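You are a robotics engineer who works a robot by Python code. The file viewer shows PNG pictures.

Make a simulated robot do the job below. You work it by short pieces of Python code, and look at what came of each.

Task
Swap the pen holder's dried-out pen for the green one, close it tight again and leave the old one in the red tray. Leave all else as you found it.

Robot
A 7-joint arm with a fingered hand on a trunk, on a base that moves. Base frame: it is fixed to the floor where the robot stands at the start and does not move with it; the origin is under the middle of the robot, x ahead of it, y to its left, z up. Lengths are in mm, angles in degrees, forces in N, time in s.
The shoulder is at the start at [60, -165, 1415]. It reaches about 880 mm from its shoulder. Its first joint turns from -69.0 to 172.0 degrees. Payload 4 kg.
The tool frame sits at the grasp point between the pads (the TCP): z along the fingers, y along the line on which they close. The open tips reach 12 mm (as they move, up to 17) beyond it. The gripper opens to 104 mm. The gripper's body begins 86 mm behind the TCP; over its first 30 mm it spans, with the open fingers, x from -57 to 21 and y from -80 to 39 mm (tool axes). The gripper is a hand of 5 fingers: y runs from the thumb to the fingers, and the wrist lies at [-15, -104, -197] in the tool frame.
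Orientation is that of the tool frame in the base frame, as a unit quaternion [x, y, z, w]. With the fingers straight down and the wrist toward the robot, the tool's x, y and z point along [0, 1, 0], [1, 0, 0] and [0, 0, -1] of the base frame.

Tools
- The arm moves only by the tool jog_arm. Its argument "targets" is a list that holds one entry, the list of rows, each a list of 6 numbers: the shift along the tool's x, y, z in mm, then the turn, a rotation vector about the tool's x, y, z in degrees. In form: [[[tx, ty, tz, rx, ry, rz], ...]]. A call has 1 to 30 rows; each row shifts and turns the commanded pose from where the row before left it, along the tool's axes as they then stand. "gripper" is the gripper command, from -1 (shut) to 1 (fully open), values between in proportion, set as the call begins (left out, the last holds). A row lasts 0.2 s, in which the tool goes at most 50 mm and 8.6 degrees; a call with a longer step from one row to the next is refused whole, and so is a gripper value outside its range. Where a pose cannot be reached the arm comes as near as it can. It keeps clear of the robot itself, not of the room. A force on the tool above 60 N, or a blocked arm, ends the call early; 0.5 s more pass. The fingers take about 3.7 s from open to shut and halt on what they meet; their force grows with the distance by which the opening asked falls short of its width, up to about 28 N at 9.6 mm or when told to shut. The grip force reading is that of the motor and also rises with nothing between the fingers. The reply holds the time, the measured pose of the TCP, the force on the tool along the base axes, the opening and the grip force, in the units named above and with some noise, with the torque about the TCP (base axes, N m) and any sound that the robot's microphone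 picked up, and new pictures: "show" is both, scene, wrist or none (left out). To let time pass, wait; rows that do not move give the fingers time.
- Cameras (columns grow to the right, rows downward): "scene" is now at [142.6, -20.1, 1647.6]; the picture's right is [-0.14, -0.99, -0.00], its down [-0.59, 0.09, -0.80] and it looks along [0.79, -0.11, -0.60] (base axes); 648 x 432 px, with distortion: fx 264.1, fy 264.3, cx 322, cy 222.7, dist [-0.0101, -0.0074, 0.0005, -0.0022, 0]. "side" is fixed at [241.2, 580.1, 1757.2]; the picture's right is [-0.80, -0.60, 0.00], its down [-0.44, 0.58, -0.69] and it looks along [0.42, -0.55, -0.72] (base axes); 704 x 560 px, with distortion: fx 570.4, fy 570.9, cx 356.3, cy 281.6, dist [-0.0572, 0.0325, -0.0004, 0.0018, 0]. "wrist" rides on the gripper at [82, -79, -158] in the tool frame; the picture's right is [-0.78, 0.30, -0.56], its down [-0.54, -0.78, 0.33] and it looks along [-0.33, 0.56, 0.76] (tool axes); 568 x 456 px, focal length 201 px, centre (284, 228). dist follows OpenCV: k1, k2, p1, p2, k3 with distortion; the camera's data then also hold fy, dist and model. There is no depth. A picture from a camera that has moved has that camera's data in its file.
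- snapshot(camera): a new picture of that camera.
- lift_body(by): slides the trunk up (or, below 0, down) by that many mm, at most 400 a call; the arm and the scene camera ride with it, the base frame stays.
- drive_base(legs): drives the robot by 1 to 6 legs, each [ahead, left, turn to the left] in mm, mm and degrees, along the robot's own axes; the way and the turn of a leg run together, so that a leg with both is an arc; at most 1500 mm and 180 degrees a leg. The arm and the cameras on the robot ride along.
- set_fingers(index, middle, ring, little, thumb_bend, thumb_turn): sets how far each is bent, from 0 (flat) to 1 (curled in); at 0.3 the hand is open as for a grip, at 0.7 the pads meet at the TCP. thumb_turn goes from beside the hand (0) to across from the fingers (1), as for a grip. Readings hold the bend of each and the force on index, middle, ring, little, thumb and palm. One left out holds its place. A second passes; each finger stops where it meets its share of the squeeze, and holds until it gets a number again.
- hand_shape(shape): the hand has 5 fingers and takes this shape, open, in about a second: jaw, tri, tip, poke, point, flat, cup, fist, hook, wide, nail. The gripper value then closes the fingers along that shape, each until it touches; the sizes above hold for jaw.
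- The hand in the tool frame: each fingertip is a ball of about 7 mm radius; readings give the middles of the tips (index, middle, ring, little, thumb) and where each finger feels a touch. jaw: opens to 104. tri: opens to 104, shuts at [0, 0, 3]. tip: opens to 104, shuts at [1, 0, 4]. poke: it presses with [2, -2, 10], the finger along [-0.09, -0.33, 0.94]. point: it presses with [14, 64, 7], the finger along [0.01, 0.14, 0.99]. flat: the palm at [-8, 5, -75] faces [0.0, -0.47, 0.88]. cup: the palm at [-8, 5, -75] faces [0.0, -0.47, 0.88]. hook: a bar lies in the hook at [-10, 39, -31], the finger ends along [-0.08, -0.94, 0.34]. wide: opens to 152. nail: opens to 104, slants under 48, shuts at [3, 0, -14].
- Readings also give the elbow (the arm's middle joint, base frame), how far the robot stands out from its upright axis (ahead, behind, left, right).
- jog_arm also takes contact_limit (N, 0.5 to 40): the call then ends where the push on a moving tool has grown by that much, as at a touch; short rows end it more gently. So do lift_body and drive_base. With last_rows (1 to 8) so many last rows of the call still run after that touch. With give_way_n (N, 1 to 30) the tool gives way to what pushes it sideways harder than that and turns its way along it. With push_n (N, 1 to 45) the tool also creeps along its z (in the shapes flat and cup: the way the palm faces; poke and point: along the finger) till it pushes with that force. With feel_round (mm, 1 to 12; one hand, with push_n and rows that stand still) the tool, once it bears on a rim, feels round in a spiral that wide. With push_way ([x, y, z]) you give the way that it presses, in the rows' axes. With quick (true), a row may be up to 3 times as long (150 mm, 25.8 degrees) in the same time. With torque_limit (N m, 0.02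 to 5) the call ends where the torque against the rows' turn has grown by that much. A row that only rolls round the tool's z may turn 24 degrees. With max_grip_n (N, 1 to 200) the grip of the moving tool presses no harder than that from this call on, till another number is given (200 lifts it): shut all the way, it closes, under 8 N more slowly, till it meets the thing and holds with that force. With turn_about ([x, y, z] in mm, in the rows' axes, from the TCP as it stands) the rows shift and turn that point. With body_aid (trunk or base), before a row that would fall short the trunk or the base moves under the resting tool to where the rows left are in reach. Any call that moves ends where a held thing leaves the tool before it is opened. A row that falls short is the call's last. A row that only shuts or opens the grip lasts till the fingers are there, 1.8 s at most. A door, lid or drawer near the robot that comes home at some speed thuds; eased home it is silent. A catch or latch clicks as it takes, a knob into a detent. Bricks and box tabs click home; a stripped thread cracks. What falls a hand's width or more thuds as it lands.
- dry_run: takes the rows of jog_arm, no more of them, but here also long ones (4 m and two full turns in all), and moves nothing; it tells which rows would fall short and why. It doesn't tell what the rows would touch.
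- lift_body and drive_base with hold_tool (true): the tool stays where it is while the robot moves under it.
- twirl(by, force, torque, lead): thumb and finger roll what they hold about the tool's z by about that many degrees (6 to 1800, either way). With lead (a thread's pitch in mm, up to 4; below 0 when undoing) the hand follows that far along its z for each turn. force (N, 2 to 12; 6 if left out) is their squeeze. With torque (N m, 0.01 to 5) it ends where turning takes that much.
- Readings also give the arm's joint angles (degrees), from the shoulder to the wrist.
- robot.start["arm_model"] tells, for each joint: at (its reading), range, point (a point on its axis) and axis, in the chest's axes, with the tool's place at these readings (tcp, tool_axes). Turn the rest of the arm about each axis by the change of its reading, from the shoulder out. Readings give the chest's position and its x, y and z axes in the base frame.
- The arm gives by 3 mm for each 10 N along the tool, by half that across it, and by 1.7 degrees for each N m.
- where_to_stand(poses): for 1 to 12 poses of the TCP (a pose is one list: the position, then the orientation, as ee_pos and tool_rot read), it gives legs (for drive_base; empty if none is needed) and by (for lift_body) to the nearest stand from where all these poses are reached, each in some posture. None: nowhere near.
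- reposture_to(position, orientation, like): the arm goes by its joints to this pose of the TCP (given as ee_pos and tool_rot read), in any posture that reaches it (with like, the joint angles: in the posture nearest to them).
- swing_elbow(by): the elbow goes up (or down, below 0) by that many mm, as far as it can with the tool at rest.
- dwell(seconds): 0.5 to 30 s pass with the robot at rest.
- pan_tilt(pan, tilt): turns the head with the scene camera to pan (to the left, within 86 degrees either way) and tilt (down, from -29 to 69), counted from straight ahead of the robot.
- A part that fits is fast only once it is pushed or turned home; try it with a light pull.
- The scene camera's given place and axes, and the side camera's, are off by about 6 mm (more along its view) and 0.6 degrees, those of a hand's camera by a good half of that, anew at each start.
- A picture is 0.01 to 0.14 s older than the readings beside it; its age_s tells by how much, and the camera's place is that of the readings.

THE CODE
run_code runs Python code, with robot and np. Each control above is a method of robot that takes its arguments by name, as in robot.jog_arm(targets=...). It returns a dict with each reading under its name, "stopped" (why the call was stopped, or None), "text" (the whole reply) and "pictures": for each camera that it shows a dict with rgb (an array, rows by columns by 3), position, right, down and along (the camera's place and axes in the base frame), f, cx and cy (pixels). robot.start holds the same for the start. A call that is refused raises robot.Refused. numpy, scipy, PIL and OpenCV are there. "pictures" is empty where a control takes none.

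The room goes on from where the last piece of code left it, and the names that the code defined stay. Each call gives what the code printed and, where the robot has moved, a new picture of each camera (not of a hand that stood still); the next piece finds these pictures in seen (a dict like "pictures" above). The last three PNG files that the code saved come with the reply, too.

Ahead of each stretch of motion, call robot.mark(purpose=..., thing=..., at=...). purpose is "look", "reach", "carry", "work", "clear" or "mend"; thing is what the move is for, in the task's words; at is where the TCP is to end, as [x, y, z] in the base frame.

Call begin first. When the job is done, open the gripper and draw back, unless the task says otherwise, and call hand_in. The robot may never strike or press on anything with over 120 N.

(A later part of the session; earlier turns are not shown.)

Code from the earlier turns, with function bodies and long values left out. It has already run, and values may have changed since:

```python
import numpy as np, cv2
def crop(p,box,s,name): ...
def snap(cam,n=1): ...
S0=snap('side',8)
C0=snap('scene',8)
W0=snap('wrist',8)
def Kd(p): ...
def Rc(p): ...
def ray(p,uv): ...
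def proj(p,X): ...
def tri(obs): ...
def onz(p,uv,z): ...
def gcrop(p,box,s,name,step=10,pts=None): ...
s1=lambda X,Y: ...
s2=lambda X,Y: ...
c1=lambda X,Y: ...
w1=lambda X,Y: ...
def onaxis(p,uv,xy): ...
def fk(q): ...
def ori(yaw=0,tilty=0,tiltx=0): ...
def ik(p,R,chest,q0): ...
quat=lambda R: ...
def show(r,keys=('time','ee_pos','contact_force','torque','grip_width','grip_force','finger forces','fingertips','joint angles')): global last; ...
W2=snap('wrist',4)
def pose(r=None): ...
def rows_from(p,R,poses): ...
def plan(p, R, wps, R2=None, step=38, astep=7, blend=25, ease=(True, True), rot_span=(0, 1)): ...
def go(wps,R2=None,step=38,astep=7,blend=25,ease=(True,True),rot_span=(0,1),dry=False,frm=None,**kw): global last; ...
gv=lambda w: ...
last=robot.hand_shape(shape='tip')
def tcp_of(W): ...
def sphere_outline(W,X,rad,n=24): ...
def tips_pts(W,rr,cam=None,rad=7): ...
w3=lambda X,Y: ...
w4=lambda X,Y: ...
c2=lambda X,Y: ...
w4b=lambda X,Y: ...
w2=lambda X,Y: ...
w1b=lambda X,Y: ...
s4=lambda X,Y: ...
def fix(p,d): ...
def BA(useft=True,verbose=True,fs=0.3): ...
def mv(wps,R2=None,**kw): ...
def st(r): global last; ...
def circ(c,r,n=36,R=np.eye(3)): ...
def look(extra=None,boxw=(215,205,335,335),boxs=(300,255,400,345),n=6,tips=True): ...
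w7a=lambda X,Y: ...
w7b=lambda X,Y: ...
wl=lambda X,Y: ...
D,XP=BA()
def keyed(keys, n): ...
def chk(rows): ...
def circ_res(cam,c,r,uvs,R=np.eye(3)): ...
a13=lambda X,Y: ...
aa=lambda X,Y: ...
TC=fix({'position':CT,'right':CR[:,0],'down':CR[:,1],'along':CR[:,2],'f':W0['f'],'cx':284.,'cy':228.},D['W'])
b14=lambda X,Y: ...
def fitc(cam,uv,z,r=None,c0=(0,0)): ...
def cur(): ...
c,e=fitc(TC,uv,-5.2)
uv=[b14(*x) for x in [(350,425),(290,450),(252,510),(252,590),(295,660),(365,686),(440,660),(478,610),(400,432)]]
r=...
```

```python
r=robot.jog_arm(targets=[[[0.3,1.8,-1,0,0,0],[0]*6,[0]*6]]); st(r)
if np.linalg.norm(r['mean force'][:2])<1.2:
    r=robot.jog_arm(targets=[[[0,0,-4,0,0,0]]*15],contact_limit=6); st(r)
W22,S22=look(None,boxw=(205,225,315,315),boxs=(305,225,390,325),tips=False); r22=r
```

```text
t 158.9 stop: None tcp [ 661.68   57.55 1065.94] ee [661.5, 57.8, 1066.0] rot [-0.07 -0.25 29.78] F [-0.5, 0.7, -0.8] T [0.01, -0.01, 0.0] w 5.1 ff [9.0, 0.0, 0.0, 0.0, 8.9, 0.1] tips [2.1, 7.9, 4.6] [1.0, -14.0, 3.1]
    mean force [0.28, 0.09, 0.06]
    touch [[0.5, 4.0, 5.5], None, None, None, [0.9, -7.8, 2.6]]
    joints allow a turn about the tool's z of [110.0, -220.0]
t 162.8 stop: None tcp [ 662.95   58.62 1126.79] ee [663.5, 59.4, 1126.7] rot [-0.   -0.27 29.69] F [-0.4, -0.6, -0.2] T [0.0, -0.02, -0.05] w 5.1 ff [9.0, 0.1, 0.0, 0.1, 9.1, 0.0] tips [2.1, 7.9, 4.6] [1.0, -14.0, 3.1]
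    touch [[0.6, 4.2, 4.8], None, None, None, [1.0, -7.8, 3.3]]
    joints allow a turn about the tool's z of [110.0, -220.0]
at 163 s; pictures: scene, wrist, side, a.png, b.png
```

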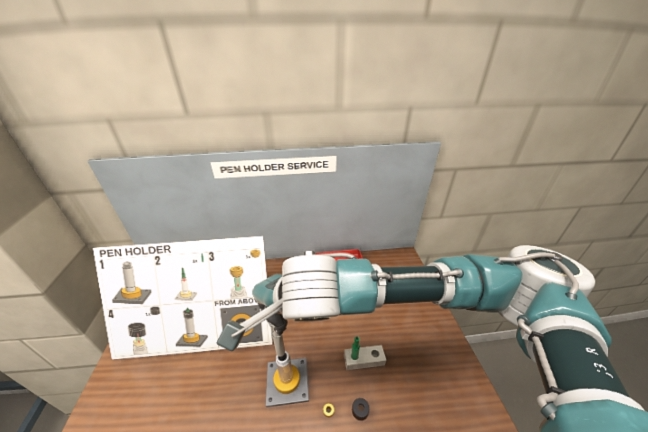

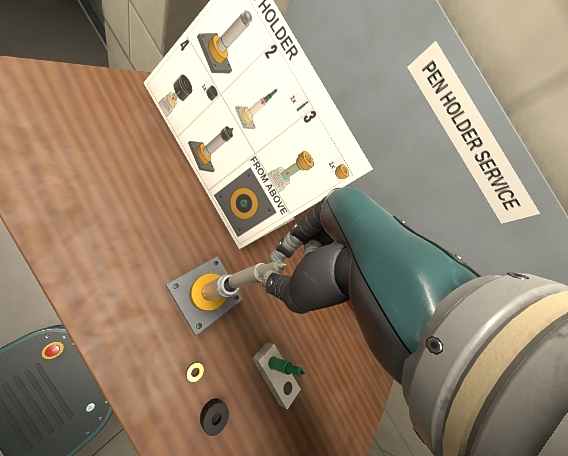

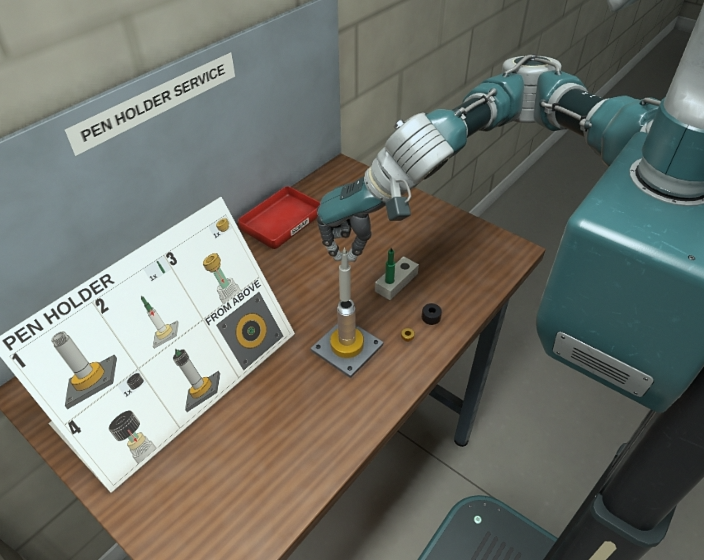

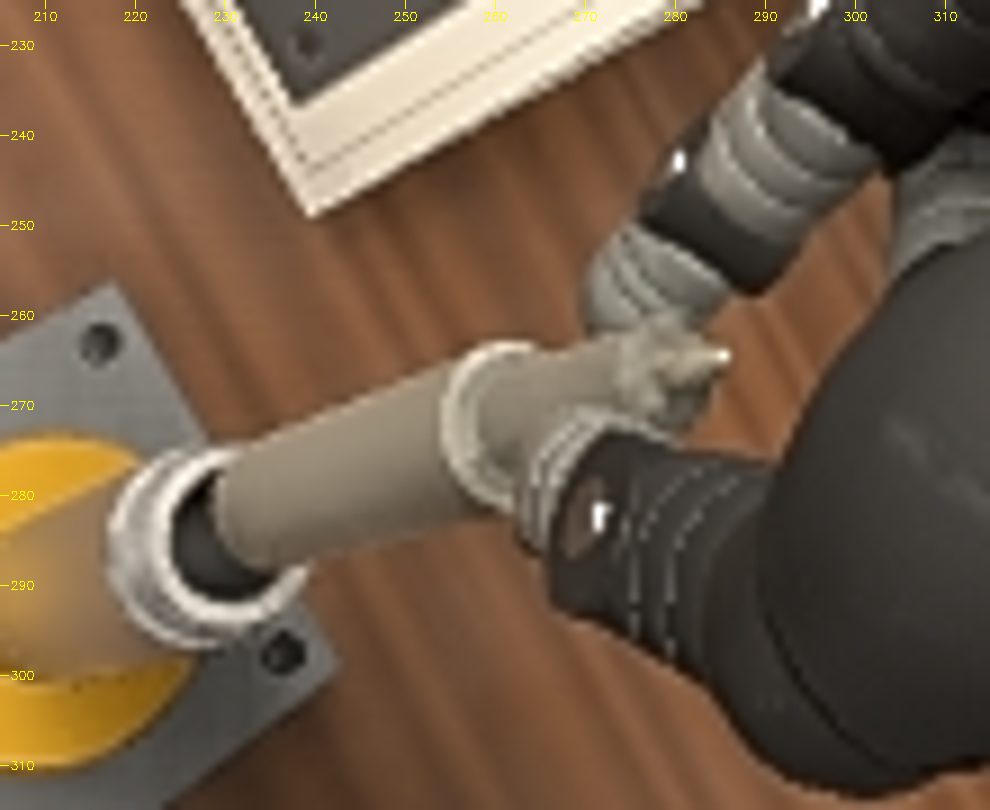

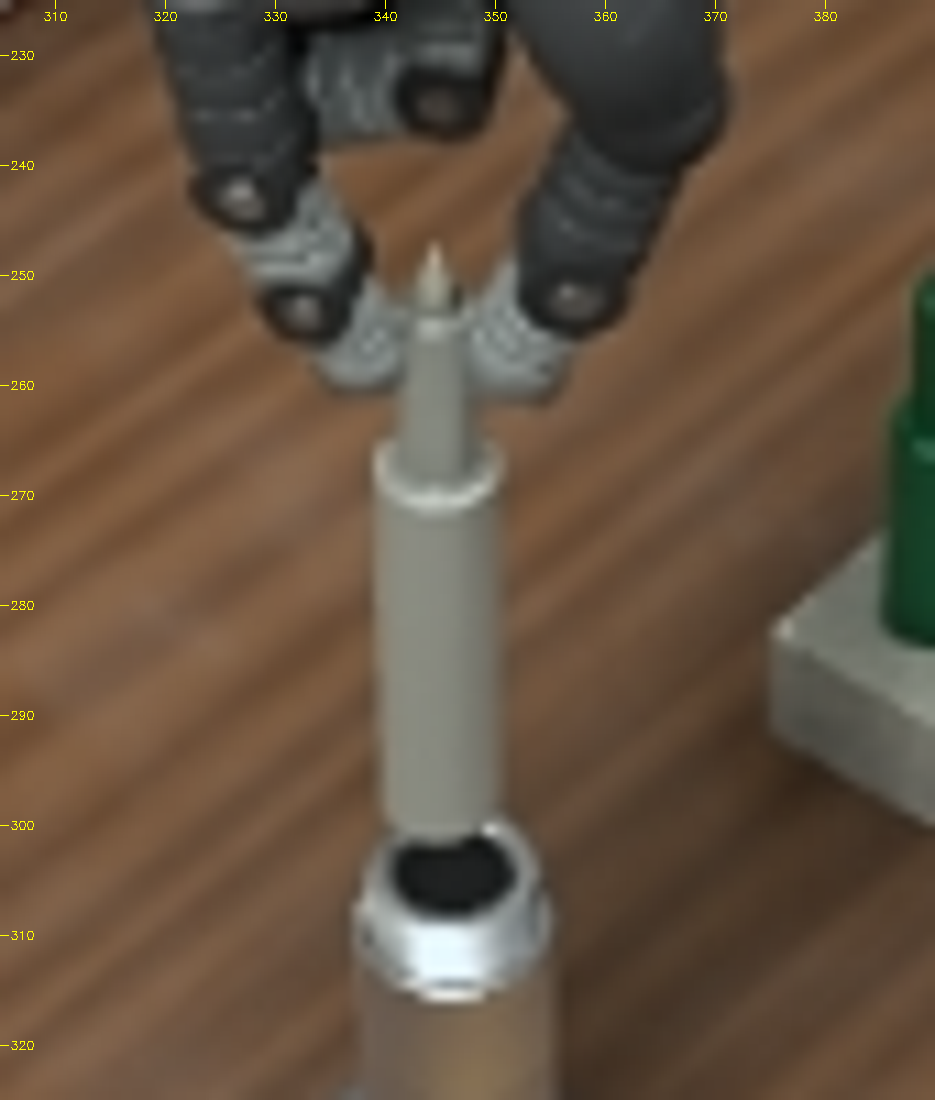

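```python
F=lambda k,p:fix(p,D[k])
for n,o in dict(NL=[(F('S',S0),(273.5,240.8)),(F('W',W0),w1(780,198)),(F('W',W2),w2(501,127))],
                NR=[(F('S',S0),(322.3,204)),(F('W',W0),w1(1047,440)),(F('W',W2),w2(897,447))],
                FR=[(F('S',S0),(287.5,186)),(F('W',W0),w1(1140,375)),(F('W',W2),w2(1036,342))],
                FL=[(F('S',S0),(238,220.5)),(F('W',W0),w1(903,154)),(F('W',W2),w2(706,60))],
                floorFL=[(F('W',W0),w1(905,203)),(F('W',W2),w2(712,122)),(F('C',C0),(304.3,234.8))]).items(): print(n,*tri(o))
yaw=-15; d=np.array([-np.sin(np.radians(yaw)),np.cos(np.radians(yaw)),0]); print(d)
Gf=np.array([1001.,-184,0]); Lg=99; rb=9.2; zf=883
B=Gf+d*Lg; B[2]=zf   # floor contact of the pen's lower edge
def tcp_for(phi,tilt):
    a=np.radians(phi); ax=d*np.sin(a)+np.array([0,0,-np.cos(a)]); up=d*np.cos(a)+np.array([0,0,np.sin(a)])
    G=B+up*rb-ax*Lg; R=ori(yaw,tilt); return G-R@np.array([.8,-1.8,4]),R
q=np.array(last['joint angles'])
for cz in (1265,1235,1205):
    ch=np.array([221,26,cz])
    for phi,t in ((30,30),(60,25),(86,20)):
        p,R=tcp_for(phi,t); qq,e,el=ik(p,R,ch,q); print(cz,phi,p,np.round(qq),round(e,1),np.round(el),np.linalg.norm(p+R@[-15,-104,-197]-ch-[58.5,-159,0]))
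```

```text
NL [959.07 -61.29 911.11] [array([-0.5, -0.8]), array([0.2, 0.3]), array([-0.9,  0.4])]
NR [ 953.85 -225.66  908.93] [array([0.1, 0.5]), array([ 0.5, -0.2]), array([-0.3, -0. ])]
FR [1068.21 -228.92  909.38] [array([-0.1,  0. ]), array([ 0.3, -0.3]), array([-0.3,  0.4])]
FL [1071.64  -63.01  910.07] [array([-0.2, -0.4]), array([0.3, 0.1]), array([-0.6,  0.2])]
floorFL [1065.84  -70.52  889.79] [array([ 0.1, -0. ]), array([-0.3,  0.5]), array([-0. , -0.2])]
[0.26 0.97 0.  ]
1265 30 [1016.92 -131.56  976.4 ] [ 68.  27. -63.  45.  70. -42.  37.] 0.0 [ 573. -271. 1160.] 625.9644278286652
1265 60 [1006.74 -169.54  943.75] [ 67.  29. -64.  43.  69. -41.  33.] 0.0 [ 565. -281. 1154.] 628.4255786819878
1265 86 [1002.42 -185.66  902.57] [ 66.  27. -66.  38.  68. -39.  31.] 0.0 [ 567. -269. 1144.] 637.0599468550156
1235 30 [1016.92 -131.56  976.4 ] [ 70.  28. -63.  48.  69. -45.  39.] 0.0 [ 573. -278. 1142.] 620.6463744959669
1235 60 [1006.74 -169.54  943.75] [ 69.  30. -64.  47.  69. -44.  36.] 0.0 [ 565. -289. 1136.] 621.9937168205255
1235 86 [1002.42 -185.66  902.57] [ 67.  29. -67.  43.  67. -42.  34.] 0.0 [ 566. -282. 1126.] 629.1254585593434
1205 30 [1016.92 -131.56  976.4 ] [ 73.  29. -62.  49.  69. -48.  40.] 0.0 [ 575. -283. 1125.] 616.7433659498155
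1205 60 [1006.74 -169.54  943.75] [ 71.  32. -64.  49.  68. -47.  37.] 0.0 [ 566. -296. 1118.] 616.9551520059078
1205 86 [1002.42 -185.66  902.57] [ 70.  31. -67.  47.  66. -45.  36.] 0.0 [ 565. -291. 1109.] 622.5369943449891
at 163 s; pictures: none, as the robot has not moved
```

```python
print('board',onz(F('W',W2),w2(640,22),881),onz(F('W',W2),w2(1090,415),881))
yaw=-12; d=np.array([-np.sin(np.radians(yaw)),np.cos(np.radians(yaw)),0]); Gf=np.array([1003.,-183,0]); B=Gf+d*Lg; B[2]=zf
p1,R1=tcp_for(30,30); pre=p1+[0,0,110+18]
t=mv([[690,25,1132],[800,-85,1122],pre],R1,step=32,blend=60,dry=True); print(t)
if t.startswith('every'):
    r=mv([[690,25,1132],[800,-85,1122],pre],R1,step=32,blend=60)
    if r['stopped'] is None:
        r=robot.lift_body(by=-110); st(r)
    W23,S23=look(None,boxw=(150,180,370,380),boxs=(215,120,345,260),tips=False); r23=r
```

```text
board [1101.37  -13.92  881.  ] [1087.99 -259.15  881.  ]
every row is in reach
fingertips at the last pose, as now bent (base frame): [[1026.0, -126.0, 1101.0], [1007.0, -163.0, 1152.0], [1002.0, -181.0, 1149.0], [998.0, -193.0, 1147.0], [1004.0, -123.0, 1102.0]]
t 166.9 stop: None tcp [1016.74 -128.61 1102.1 ] ee [1017.4, -128.1, 1101.9] rot [ 29.84  -3.26 -11.38] F [-1.1, 0.0, -0.3] T [0.01, 0.0, 0.0] w 5.1 ff [8.9, 0.0, 0.1, 0.1, 8.8, 0.1] tips [2.1, 7.9, 4.6] [1.0, -14.0, 3.1]
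    touch [[1.3, 3.5, 4.9], None, None, None, [0.5, -7.8, 2.8]]
    joints allow a turn about the tool's z of [50.0, -30.0]
t 169.0 stop: None tcp [1016.14 -128.42  994.79] ee [1017.3, -128.0, 994.8] rot [ 29.83  -3.14 -11.44] F [0.1, -0.4, -0.2] T [0.01, 0.01, -0.03] w 5.1 ff [8.9, 0.0, 0.0, 0.0, 9.0, 0.0] tips [2.1, 7.9, 4.6] [1.0, -14.0, 3.1]
    touch [[1.1, 4.1, 5.6], None, None, None, [1.3, -8.1, 3.1]]
at 169 s; pictures: scene, wrist, side, a.png, b.png
```

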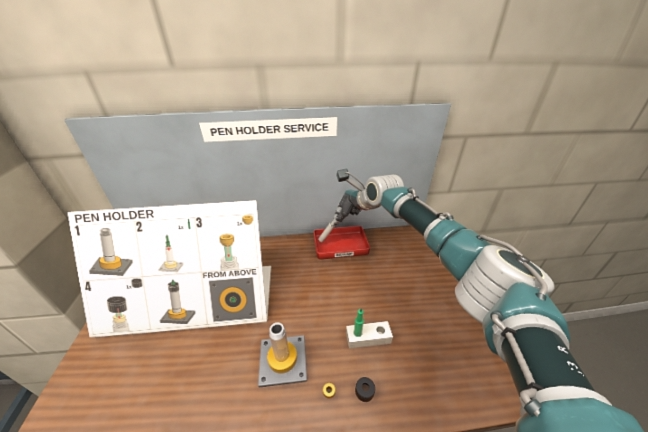

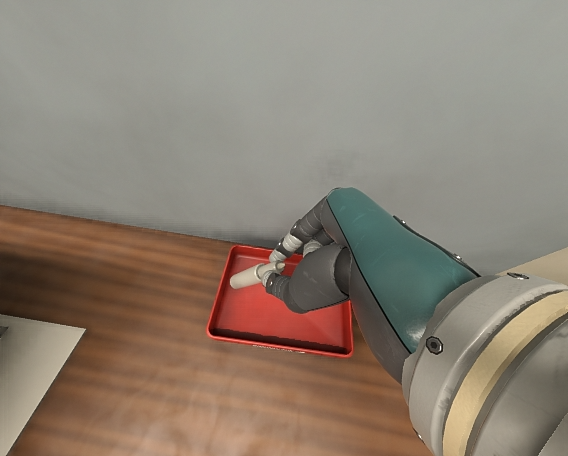

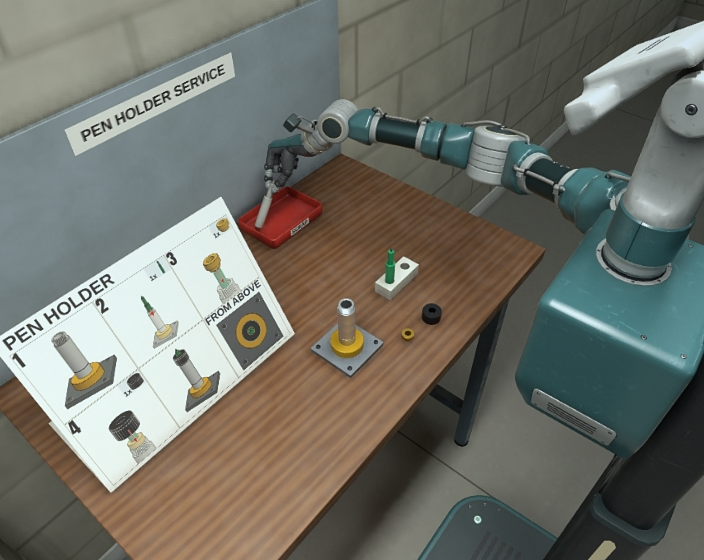

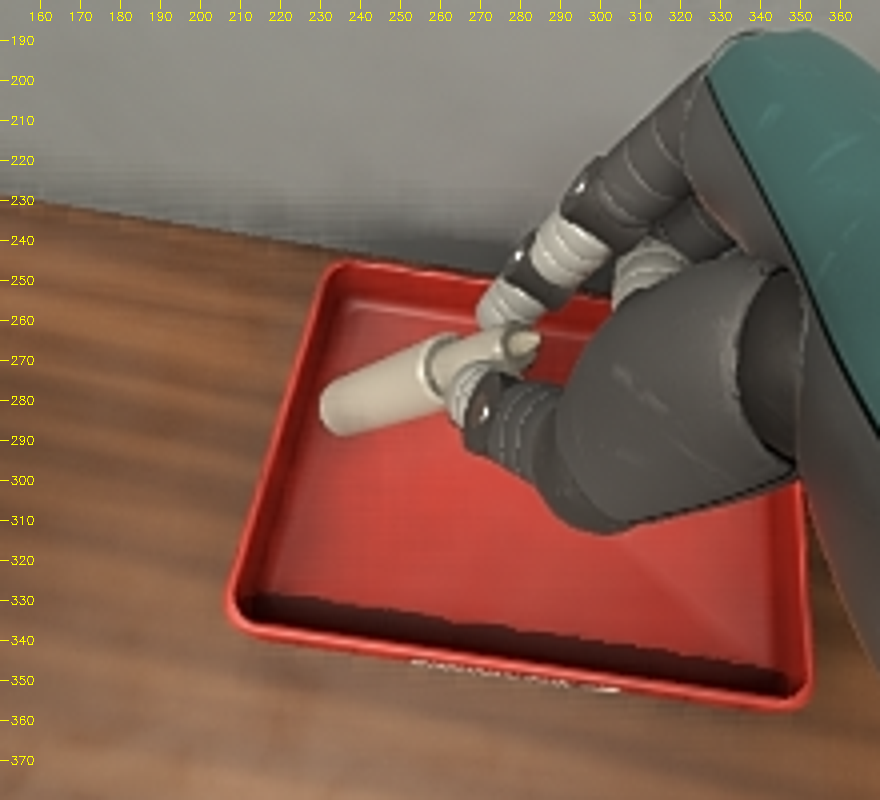

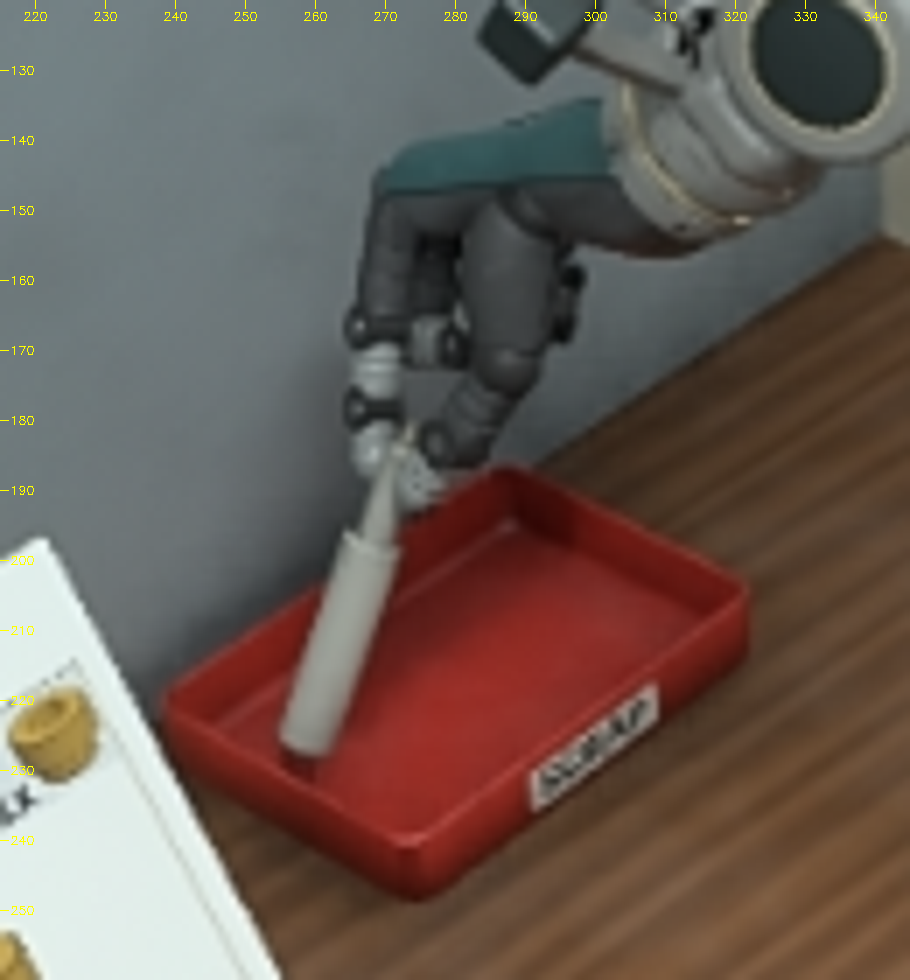

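```python
p,R=cur()
p1,R1=tcp_for(30,30)
ps=[(p+(p1-p)*k/4,R1) for k in range(1,5)]+[tcp_for(phi,30-12*(phi-30)/55) for phi in np.linspace(30,85,20)[1:]]
rows=rows_from(p,R,ps); chk(rows)
r=robot.jog_arm(targets=[rows],contact_limit=6); st(r)
W24,S24=look(None,boxw=(150,180,370,380),boxs=(215,120,345,260),tips=False); r24=r
```

```text
max step 4.993150889404394 0.6315789473684271
every row is in reach
fingertips at the last pose, as now bent (base frame): [[1014.0, -183.0, 898.0], [997.0, -209.0, 956.0], [992.0, -227.0, 957.0], [988.0, -239.0, 957.0], [992.0, -180.0, 900.0]]
t 174.0 stop: None tcp [1006.12 -183.83  901.66] ee [1005.8, -183.7, 901.3] rot [ 18.26  -1.76 -11.99] F [0.2, -0.6, -0.3] T [0.03, -0.01, -0.02] w 5.2 ff [9.3, 0.1, 0.0, 0.0, 9.2, 0.0] tips [2.1, 7.9, 4.6] [1.0, -14.0, 3.1]
    touch [[1.6, 3.5, 3.6], None, None, None, [0.6, -9.0, 3.6]]
    joints allow a turn about the tool's z of [40.0, -20.0]
at 174 s; pictures: scene, wrist, side, a.png, b.png
```

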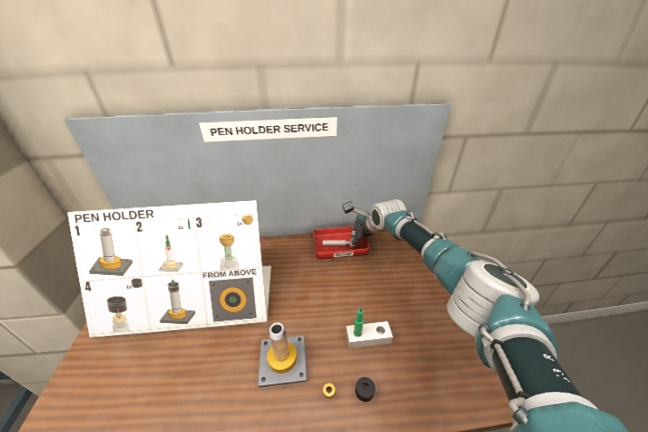

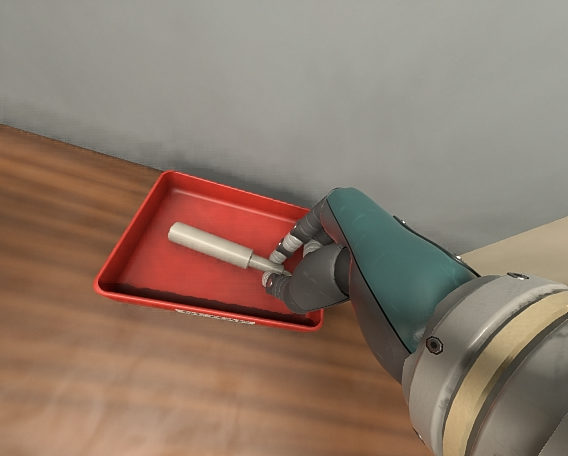

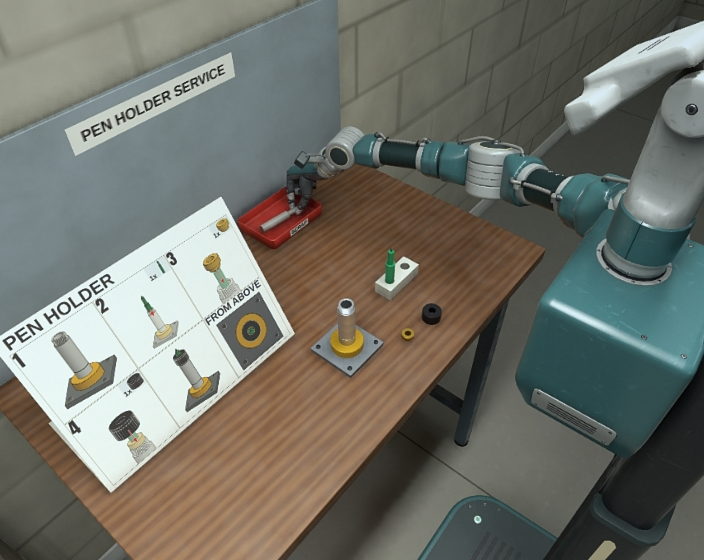

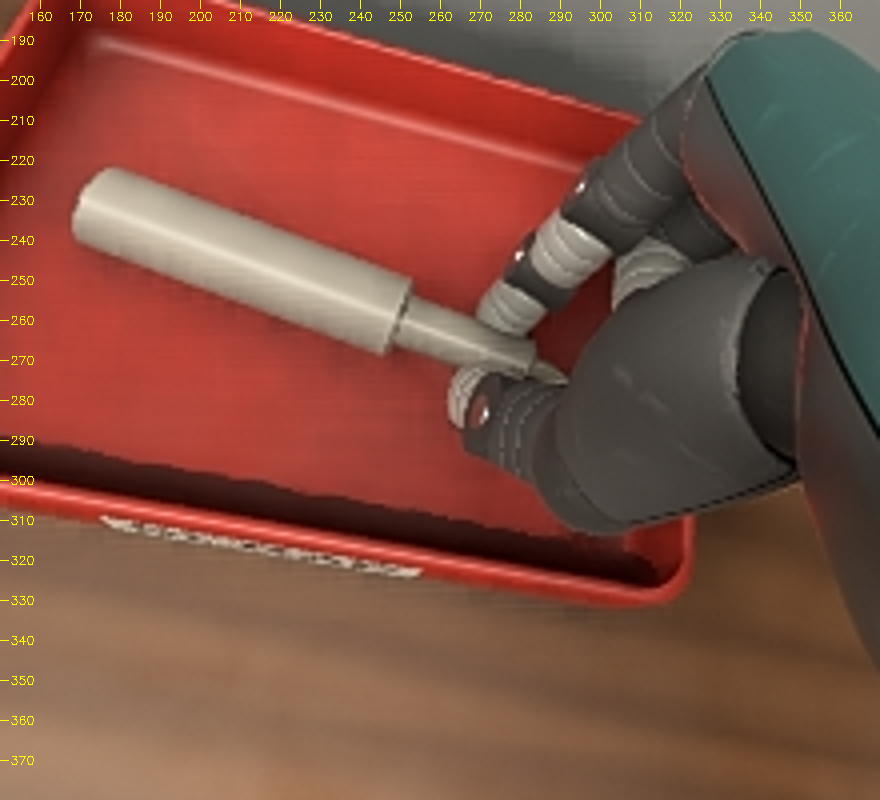

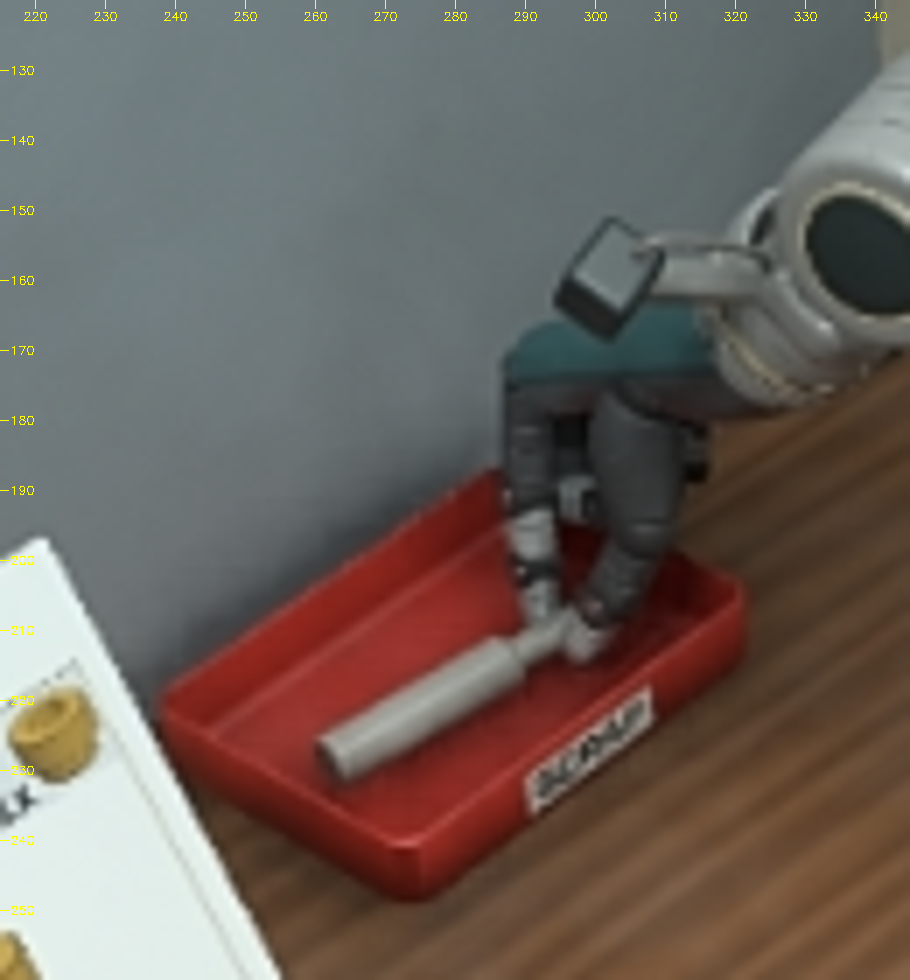

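```python
robot.mark(purpose='clear',thing="dried-out pen",at=[1006,-184,1011])
r=robot.jog_arm(targets=[[[0]*6]],gripper=gv(28)); st(r)
r=robot.lift_body(by=110); st(r)
W25=snap('wrist',4); S25=snap('side',8); C25=snap('scene',6)
G=np.array([684.8,-116.8]); off=np.array([0.7,-1.8,0])
robot.mark(purpose='reach',thing="green pen",at=[686,-116,985])
tg=np.r_[G,0]-ori(30)@off
r=mv([[880,-160,1048],tg+[0,0,1050],tg+[0,0,1010]],ori(30),step=38,blend=30,rot_span=(0,.85))
W26,S26=look(circ([*G,990.5],6,16),boxw=(215,225,315,315),boxs=(355,215,430,305)); r26=r
gcrop(S25,(225,170,335,260),8,'c.png')
```

```text
t 175.7 stop: None tcp [1006.1  -183.43  901.67] ee [1005.8, -183.3, 901.3] rot [ 18.24  -1.75 -11.9 ] F [0.0, 0.4, 0.5] T [-0.01, -0.01, -0.02] w 25.4 ff [0.1, 0.1, 0.0, 0.1, 0.1, 0.1] tips [0.3, 21.0, 5.1] [-0.2, -21.5, 3.1]
    mean force [-0.07, 0.19, -0.13]
    joints allow a turn about the tool's z of [40.0, -20.0]
t 177.7 stop: None tcp [1004.81 -183.72 1011.17] ee [1005.9, -183.2, 1010.6] rot [ 18.18  -1.64 -11.88] F [0.2, -0.7, 0.8] T [-0.01, 0.02, 0.01] w 28.4 ff [0.0, 0.0, 0.1, 0.0, 0.0, 0.0] tips [0.6, 21.6, 3.7] [-0.2, -21.5, 3.1]
t 181.1 stop: None tcp [ 688.6  -117.97 1009.62] ee [688.2, -117.6, 1009.4] rot [-0.39  0.12 29.75] F [-0.3, -1.1, 0.2] T [0.0, 0.0, -0.01] w 28.4 ff [0.0, 0.1, 0.1, 0.1, 0.0, 0.1] tips [0.6, 21.6, 3.7] [-0.2, -21.5, 3.1]
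    joints allow a turn about the tool's z of [130.0, -200.0]
at 181 s; pictures: scene, wrist, side, a.png, b.png, c.png
```

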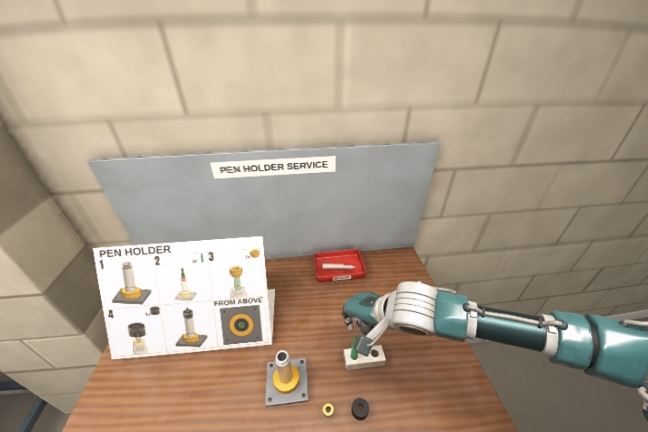

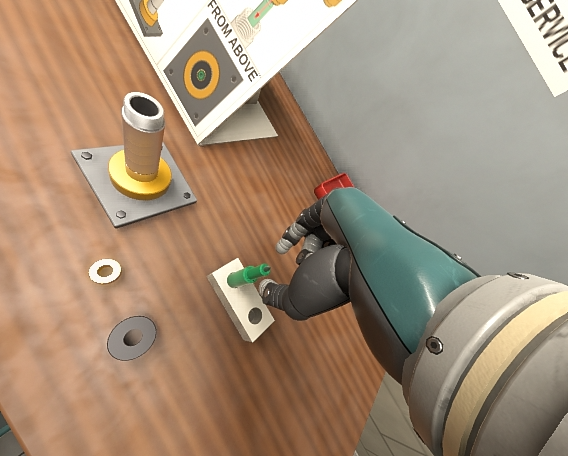

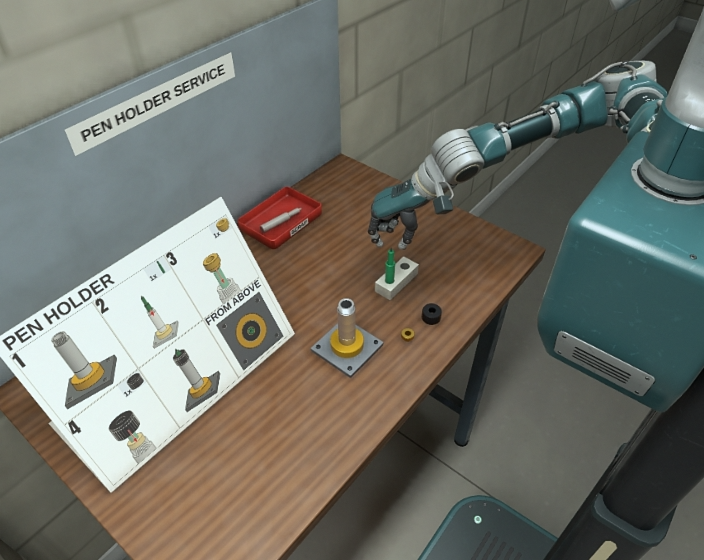

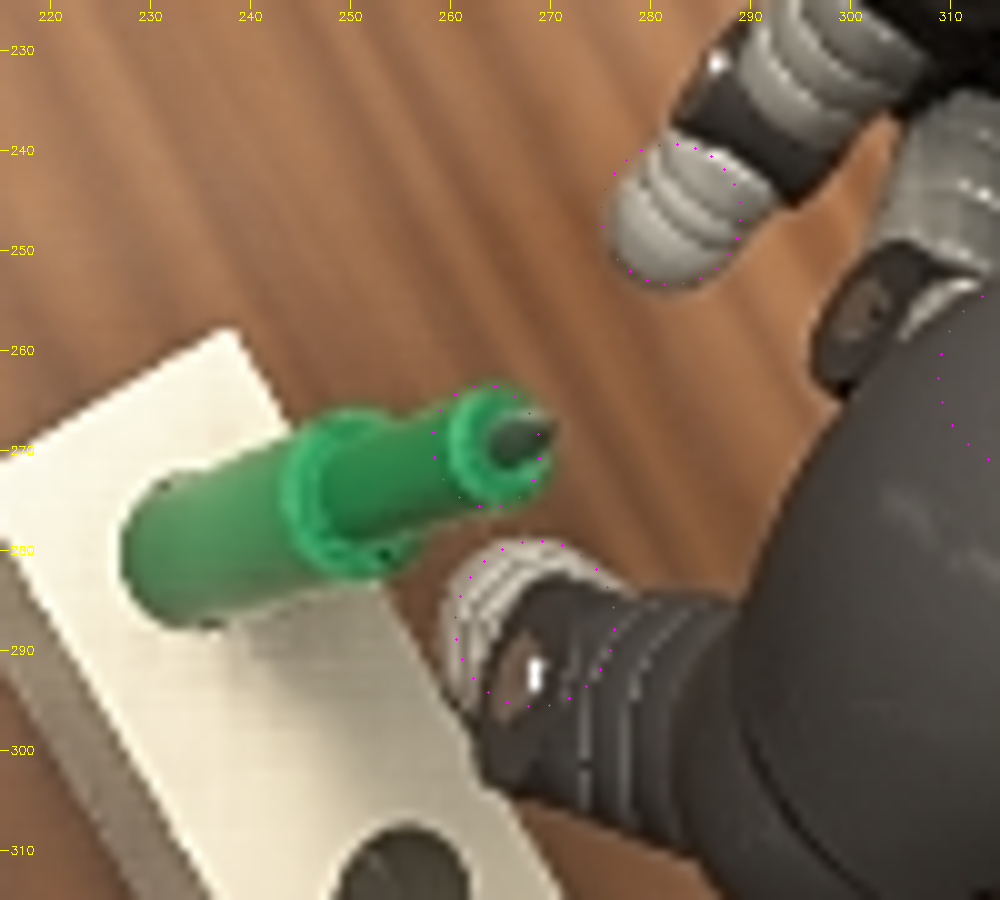

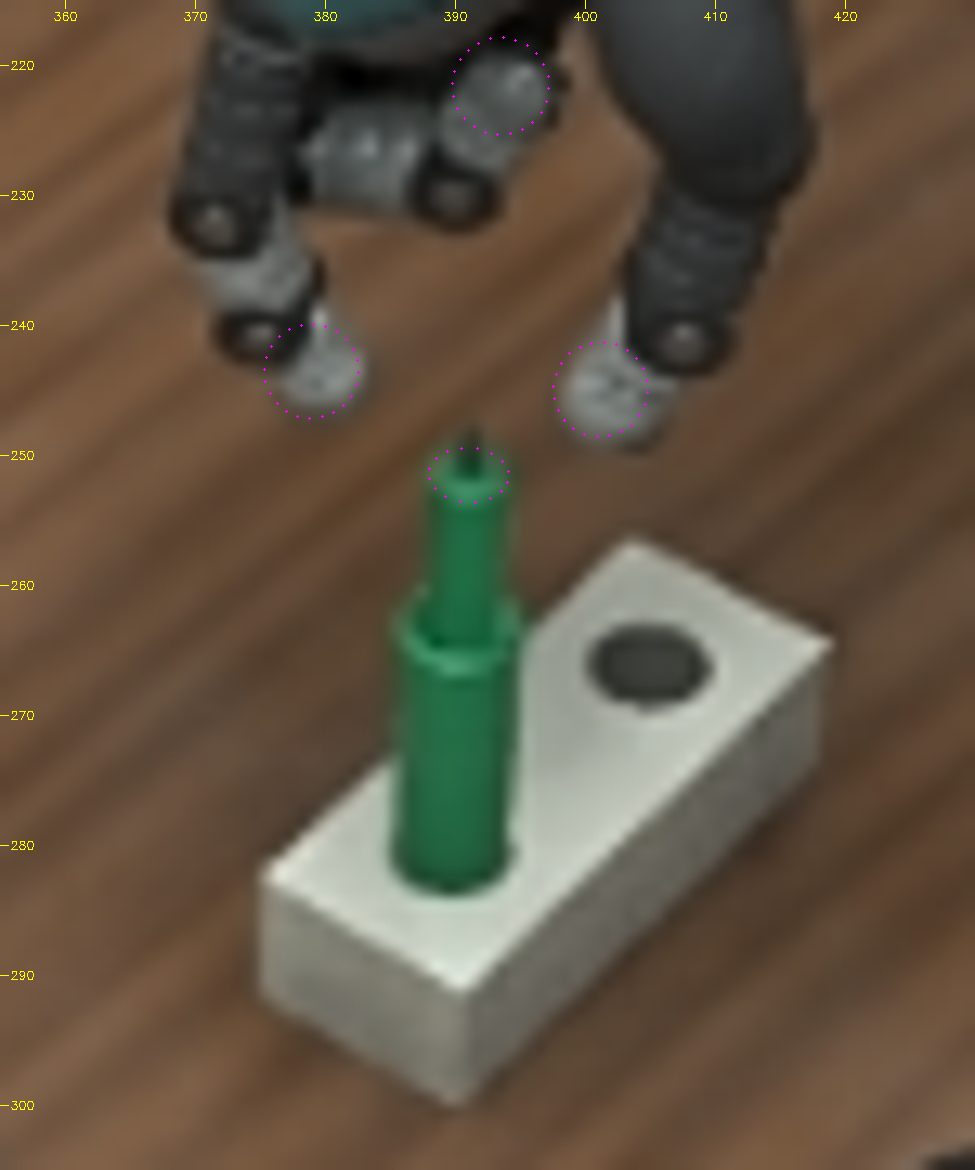

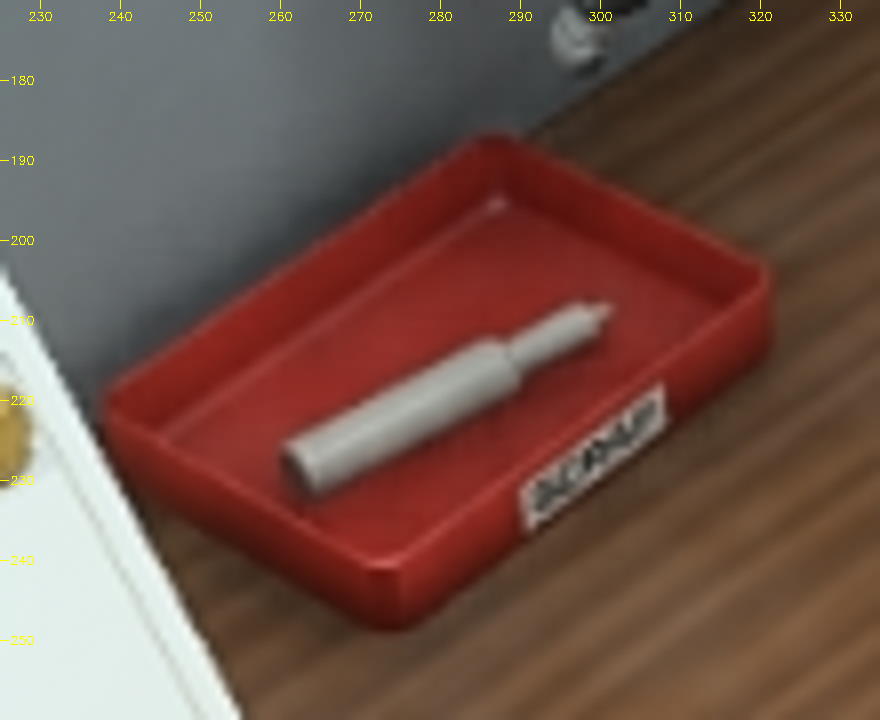

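```python
c=onz(TC,(264.9,269.7),18.8); print(c)
dl=c-np.array([0.7,-1.6,-6.5])
r=robot.jog_arm(targets=[[list(map(float,np.r_[dl*w,0,0,0])) for w in (.2,.3,.3,.2)]]); st(r)
W27,S27=look(None,boxw=(240,225,320,305),boxs=(360,225,420,295)); r27=r
```

```text
[ 2.49 -2.55 18.8 ]
t 182.4 stop: None tcp [ 687.12 -115.12  984.54] ee [687.7, -115.4, 984.3] rot [-0.41  0.08 29.76] F [0.3, -0.8, 0.6] T [0.01, -0.02, 0.03] w 28.4 ff [0.0, 0.1, 0.0, 0.1, 0.0, 0.0] tips [0.6, 21.6, 3.7] [-0.2, -21.5, 3.1]
    joints allow a turn about the tool's z of [130.0, -200.0]
at 182 s; pictures: scene, wrist, side, a.png, b.png
```

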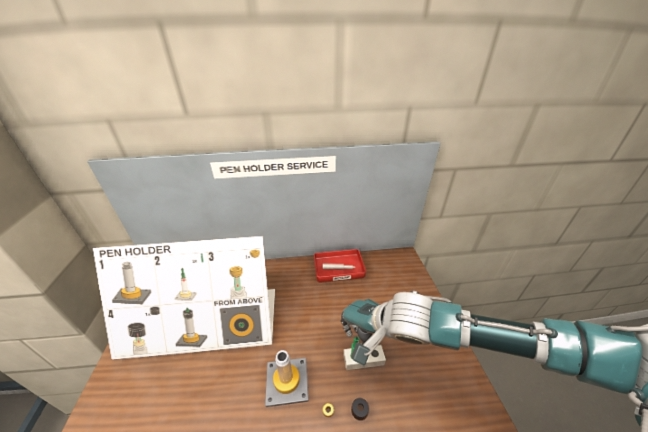

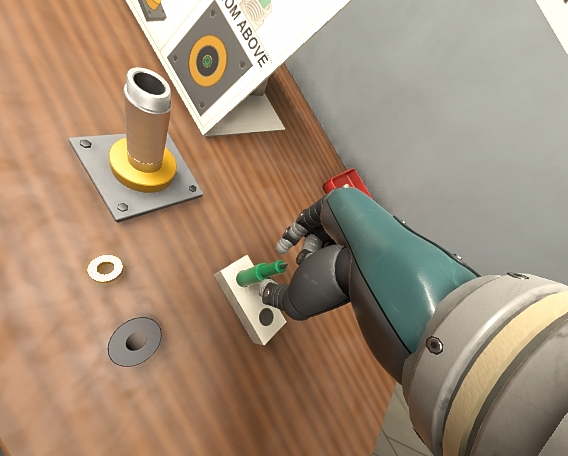

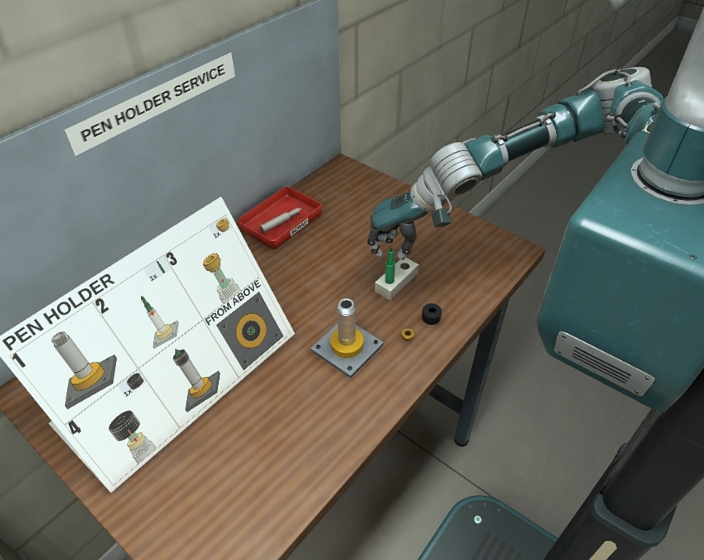

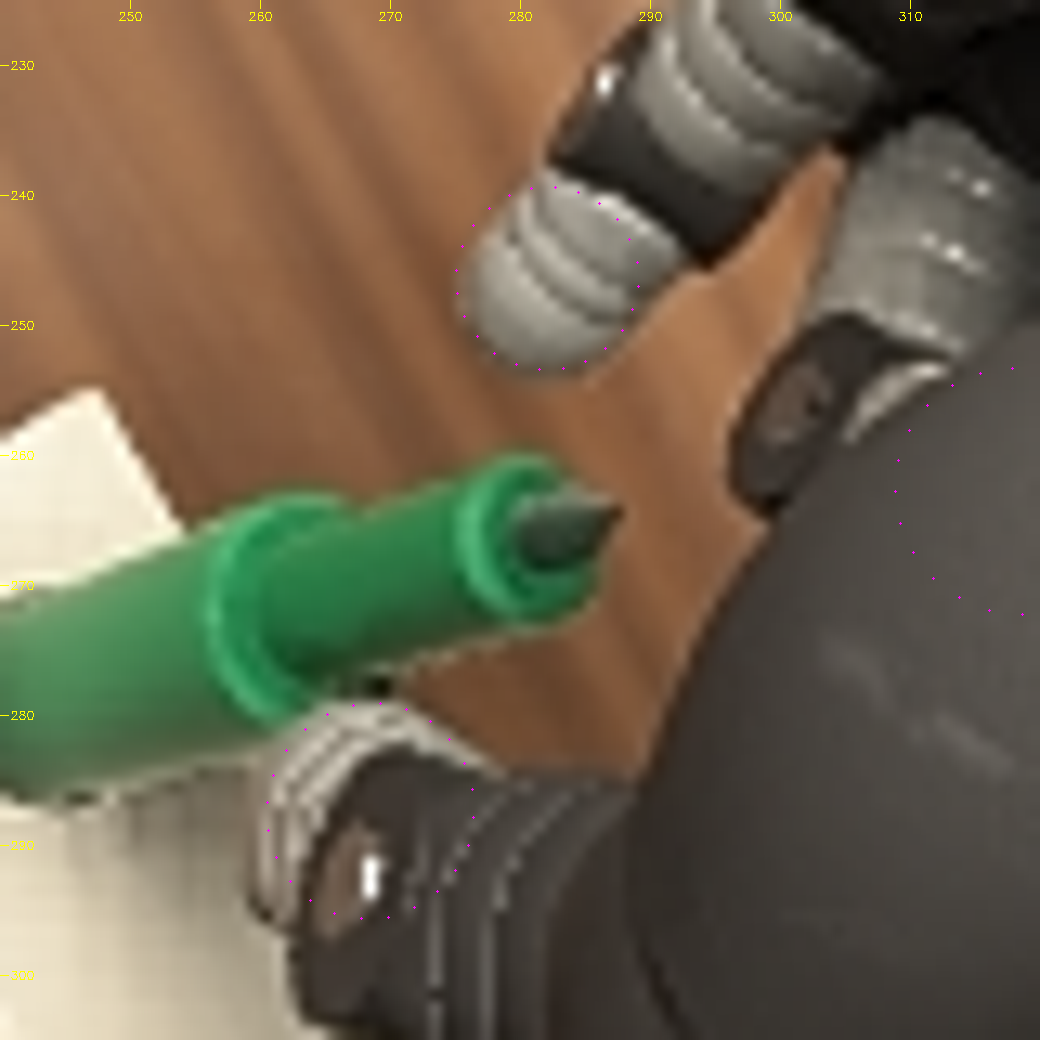

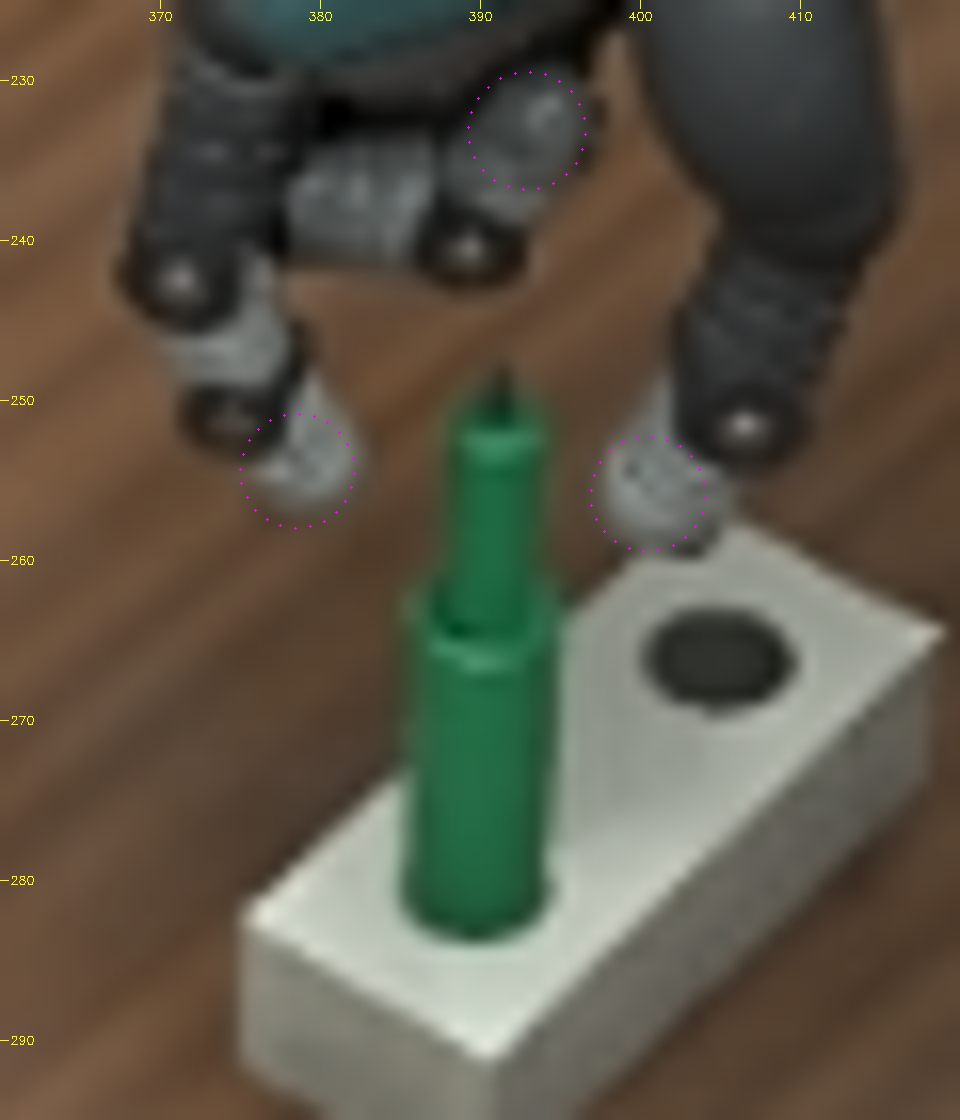

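```python
r=robot.jog_arm(targets=[[[0]*6]*2],gripper=-1,max_grip_n=10); st(r)
W28=snap('wrist',4)
robot.mark(purpose='carry',thing="green pen",at=[662,58,1025])
if min(r['finger forces'][0],r['finger forces'][4])>6:
    r=robot.jog_arm(targets=[[[0,0,-4.5,0,0,0]]*8],contact_limit=5); st(r)
W29,S29=look(None,boxw=(205,225,315,315),boxs=(350,200,435,305),tips=False); r29=r
```

```text
t 184.3 stop: None tcp [ 687.33 -115.31  984.05] ee [687.9, -115.6, 983.8] rot [-0.41  0.07 29.76] F [0.1, -0.1, 0.5] T [0.01, 0.0, 0.05] w 9.0 ff [4.6, 0.0, 0.0, 0.0, 4.6, 0.1] tips [0.6, 11.5, 4.1] [0.0, -9.8, 2.7]
    mean force [0.09, -0.09, 0.15]
    touch [[-0.1, 6.4, 3.6], None, None, None, [0.0, -4.6, 3.0]]
    joints allow a turn about the tool's z of [130.0, -200.0]
at 184 s; pictures: scene, wrist, side, a.png, b.png
```

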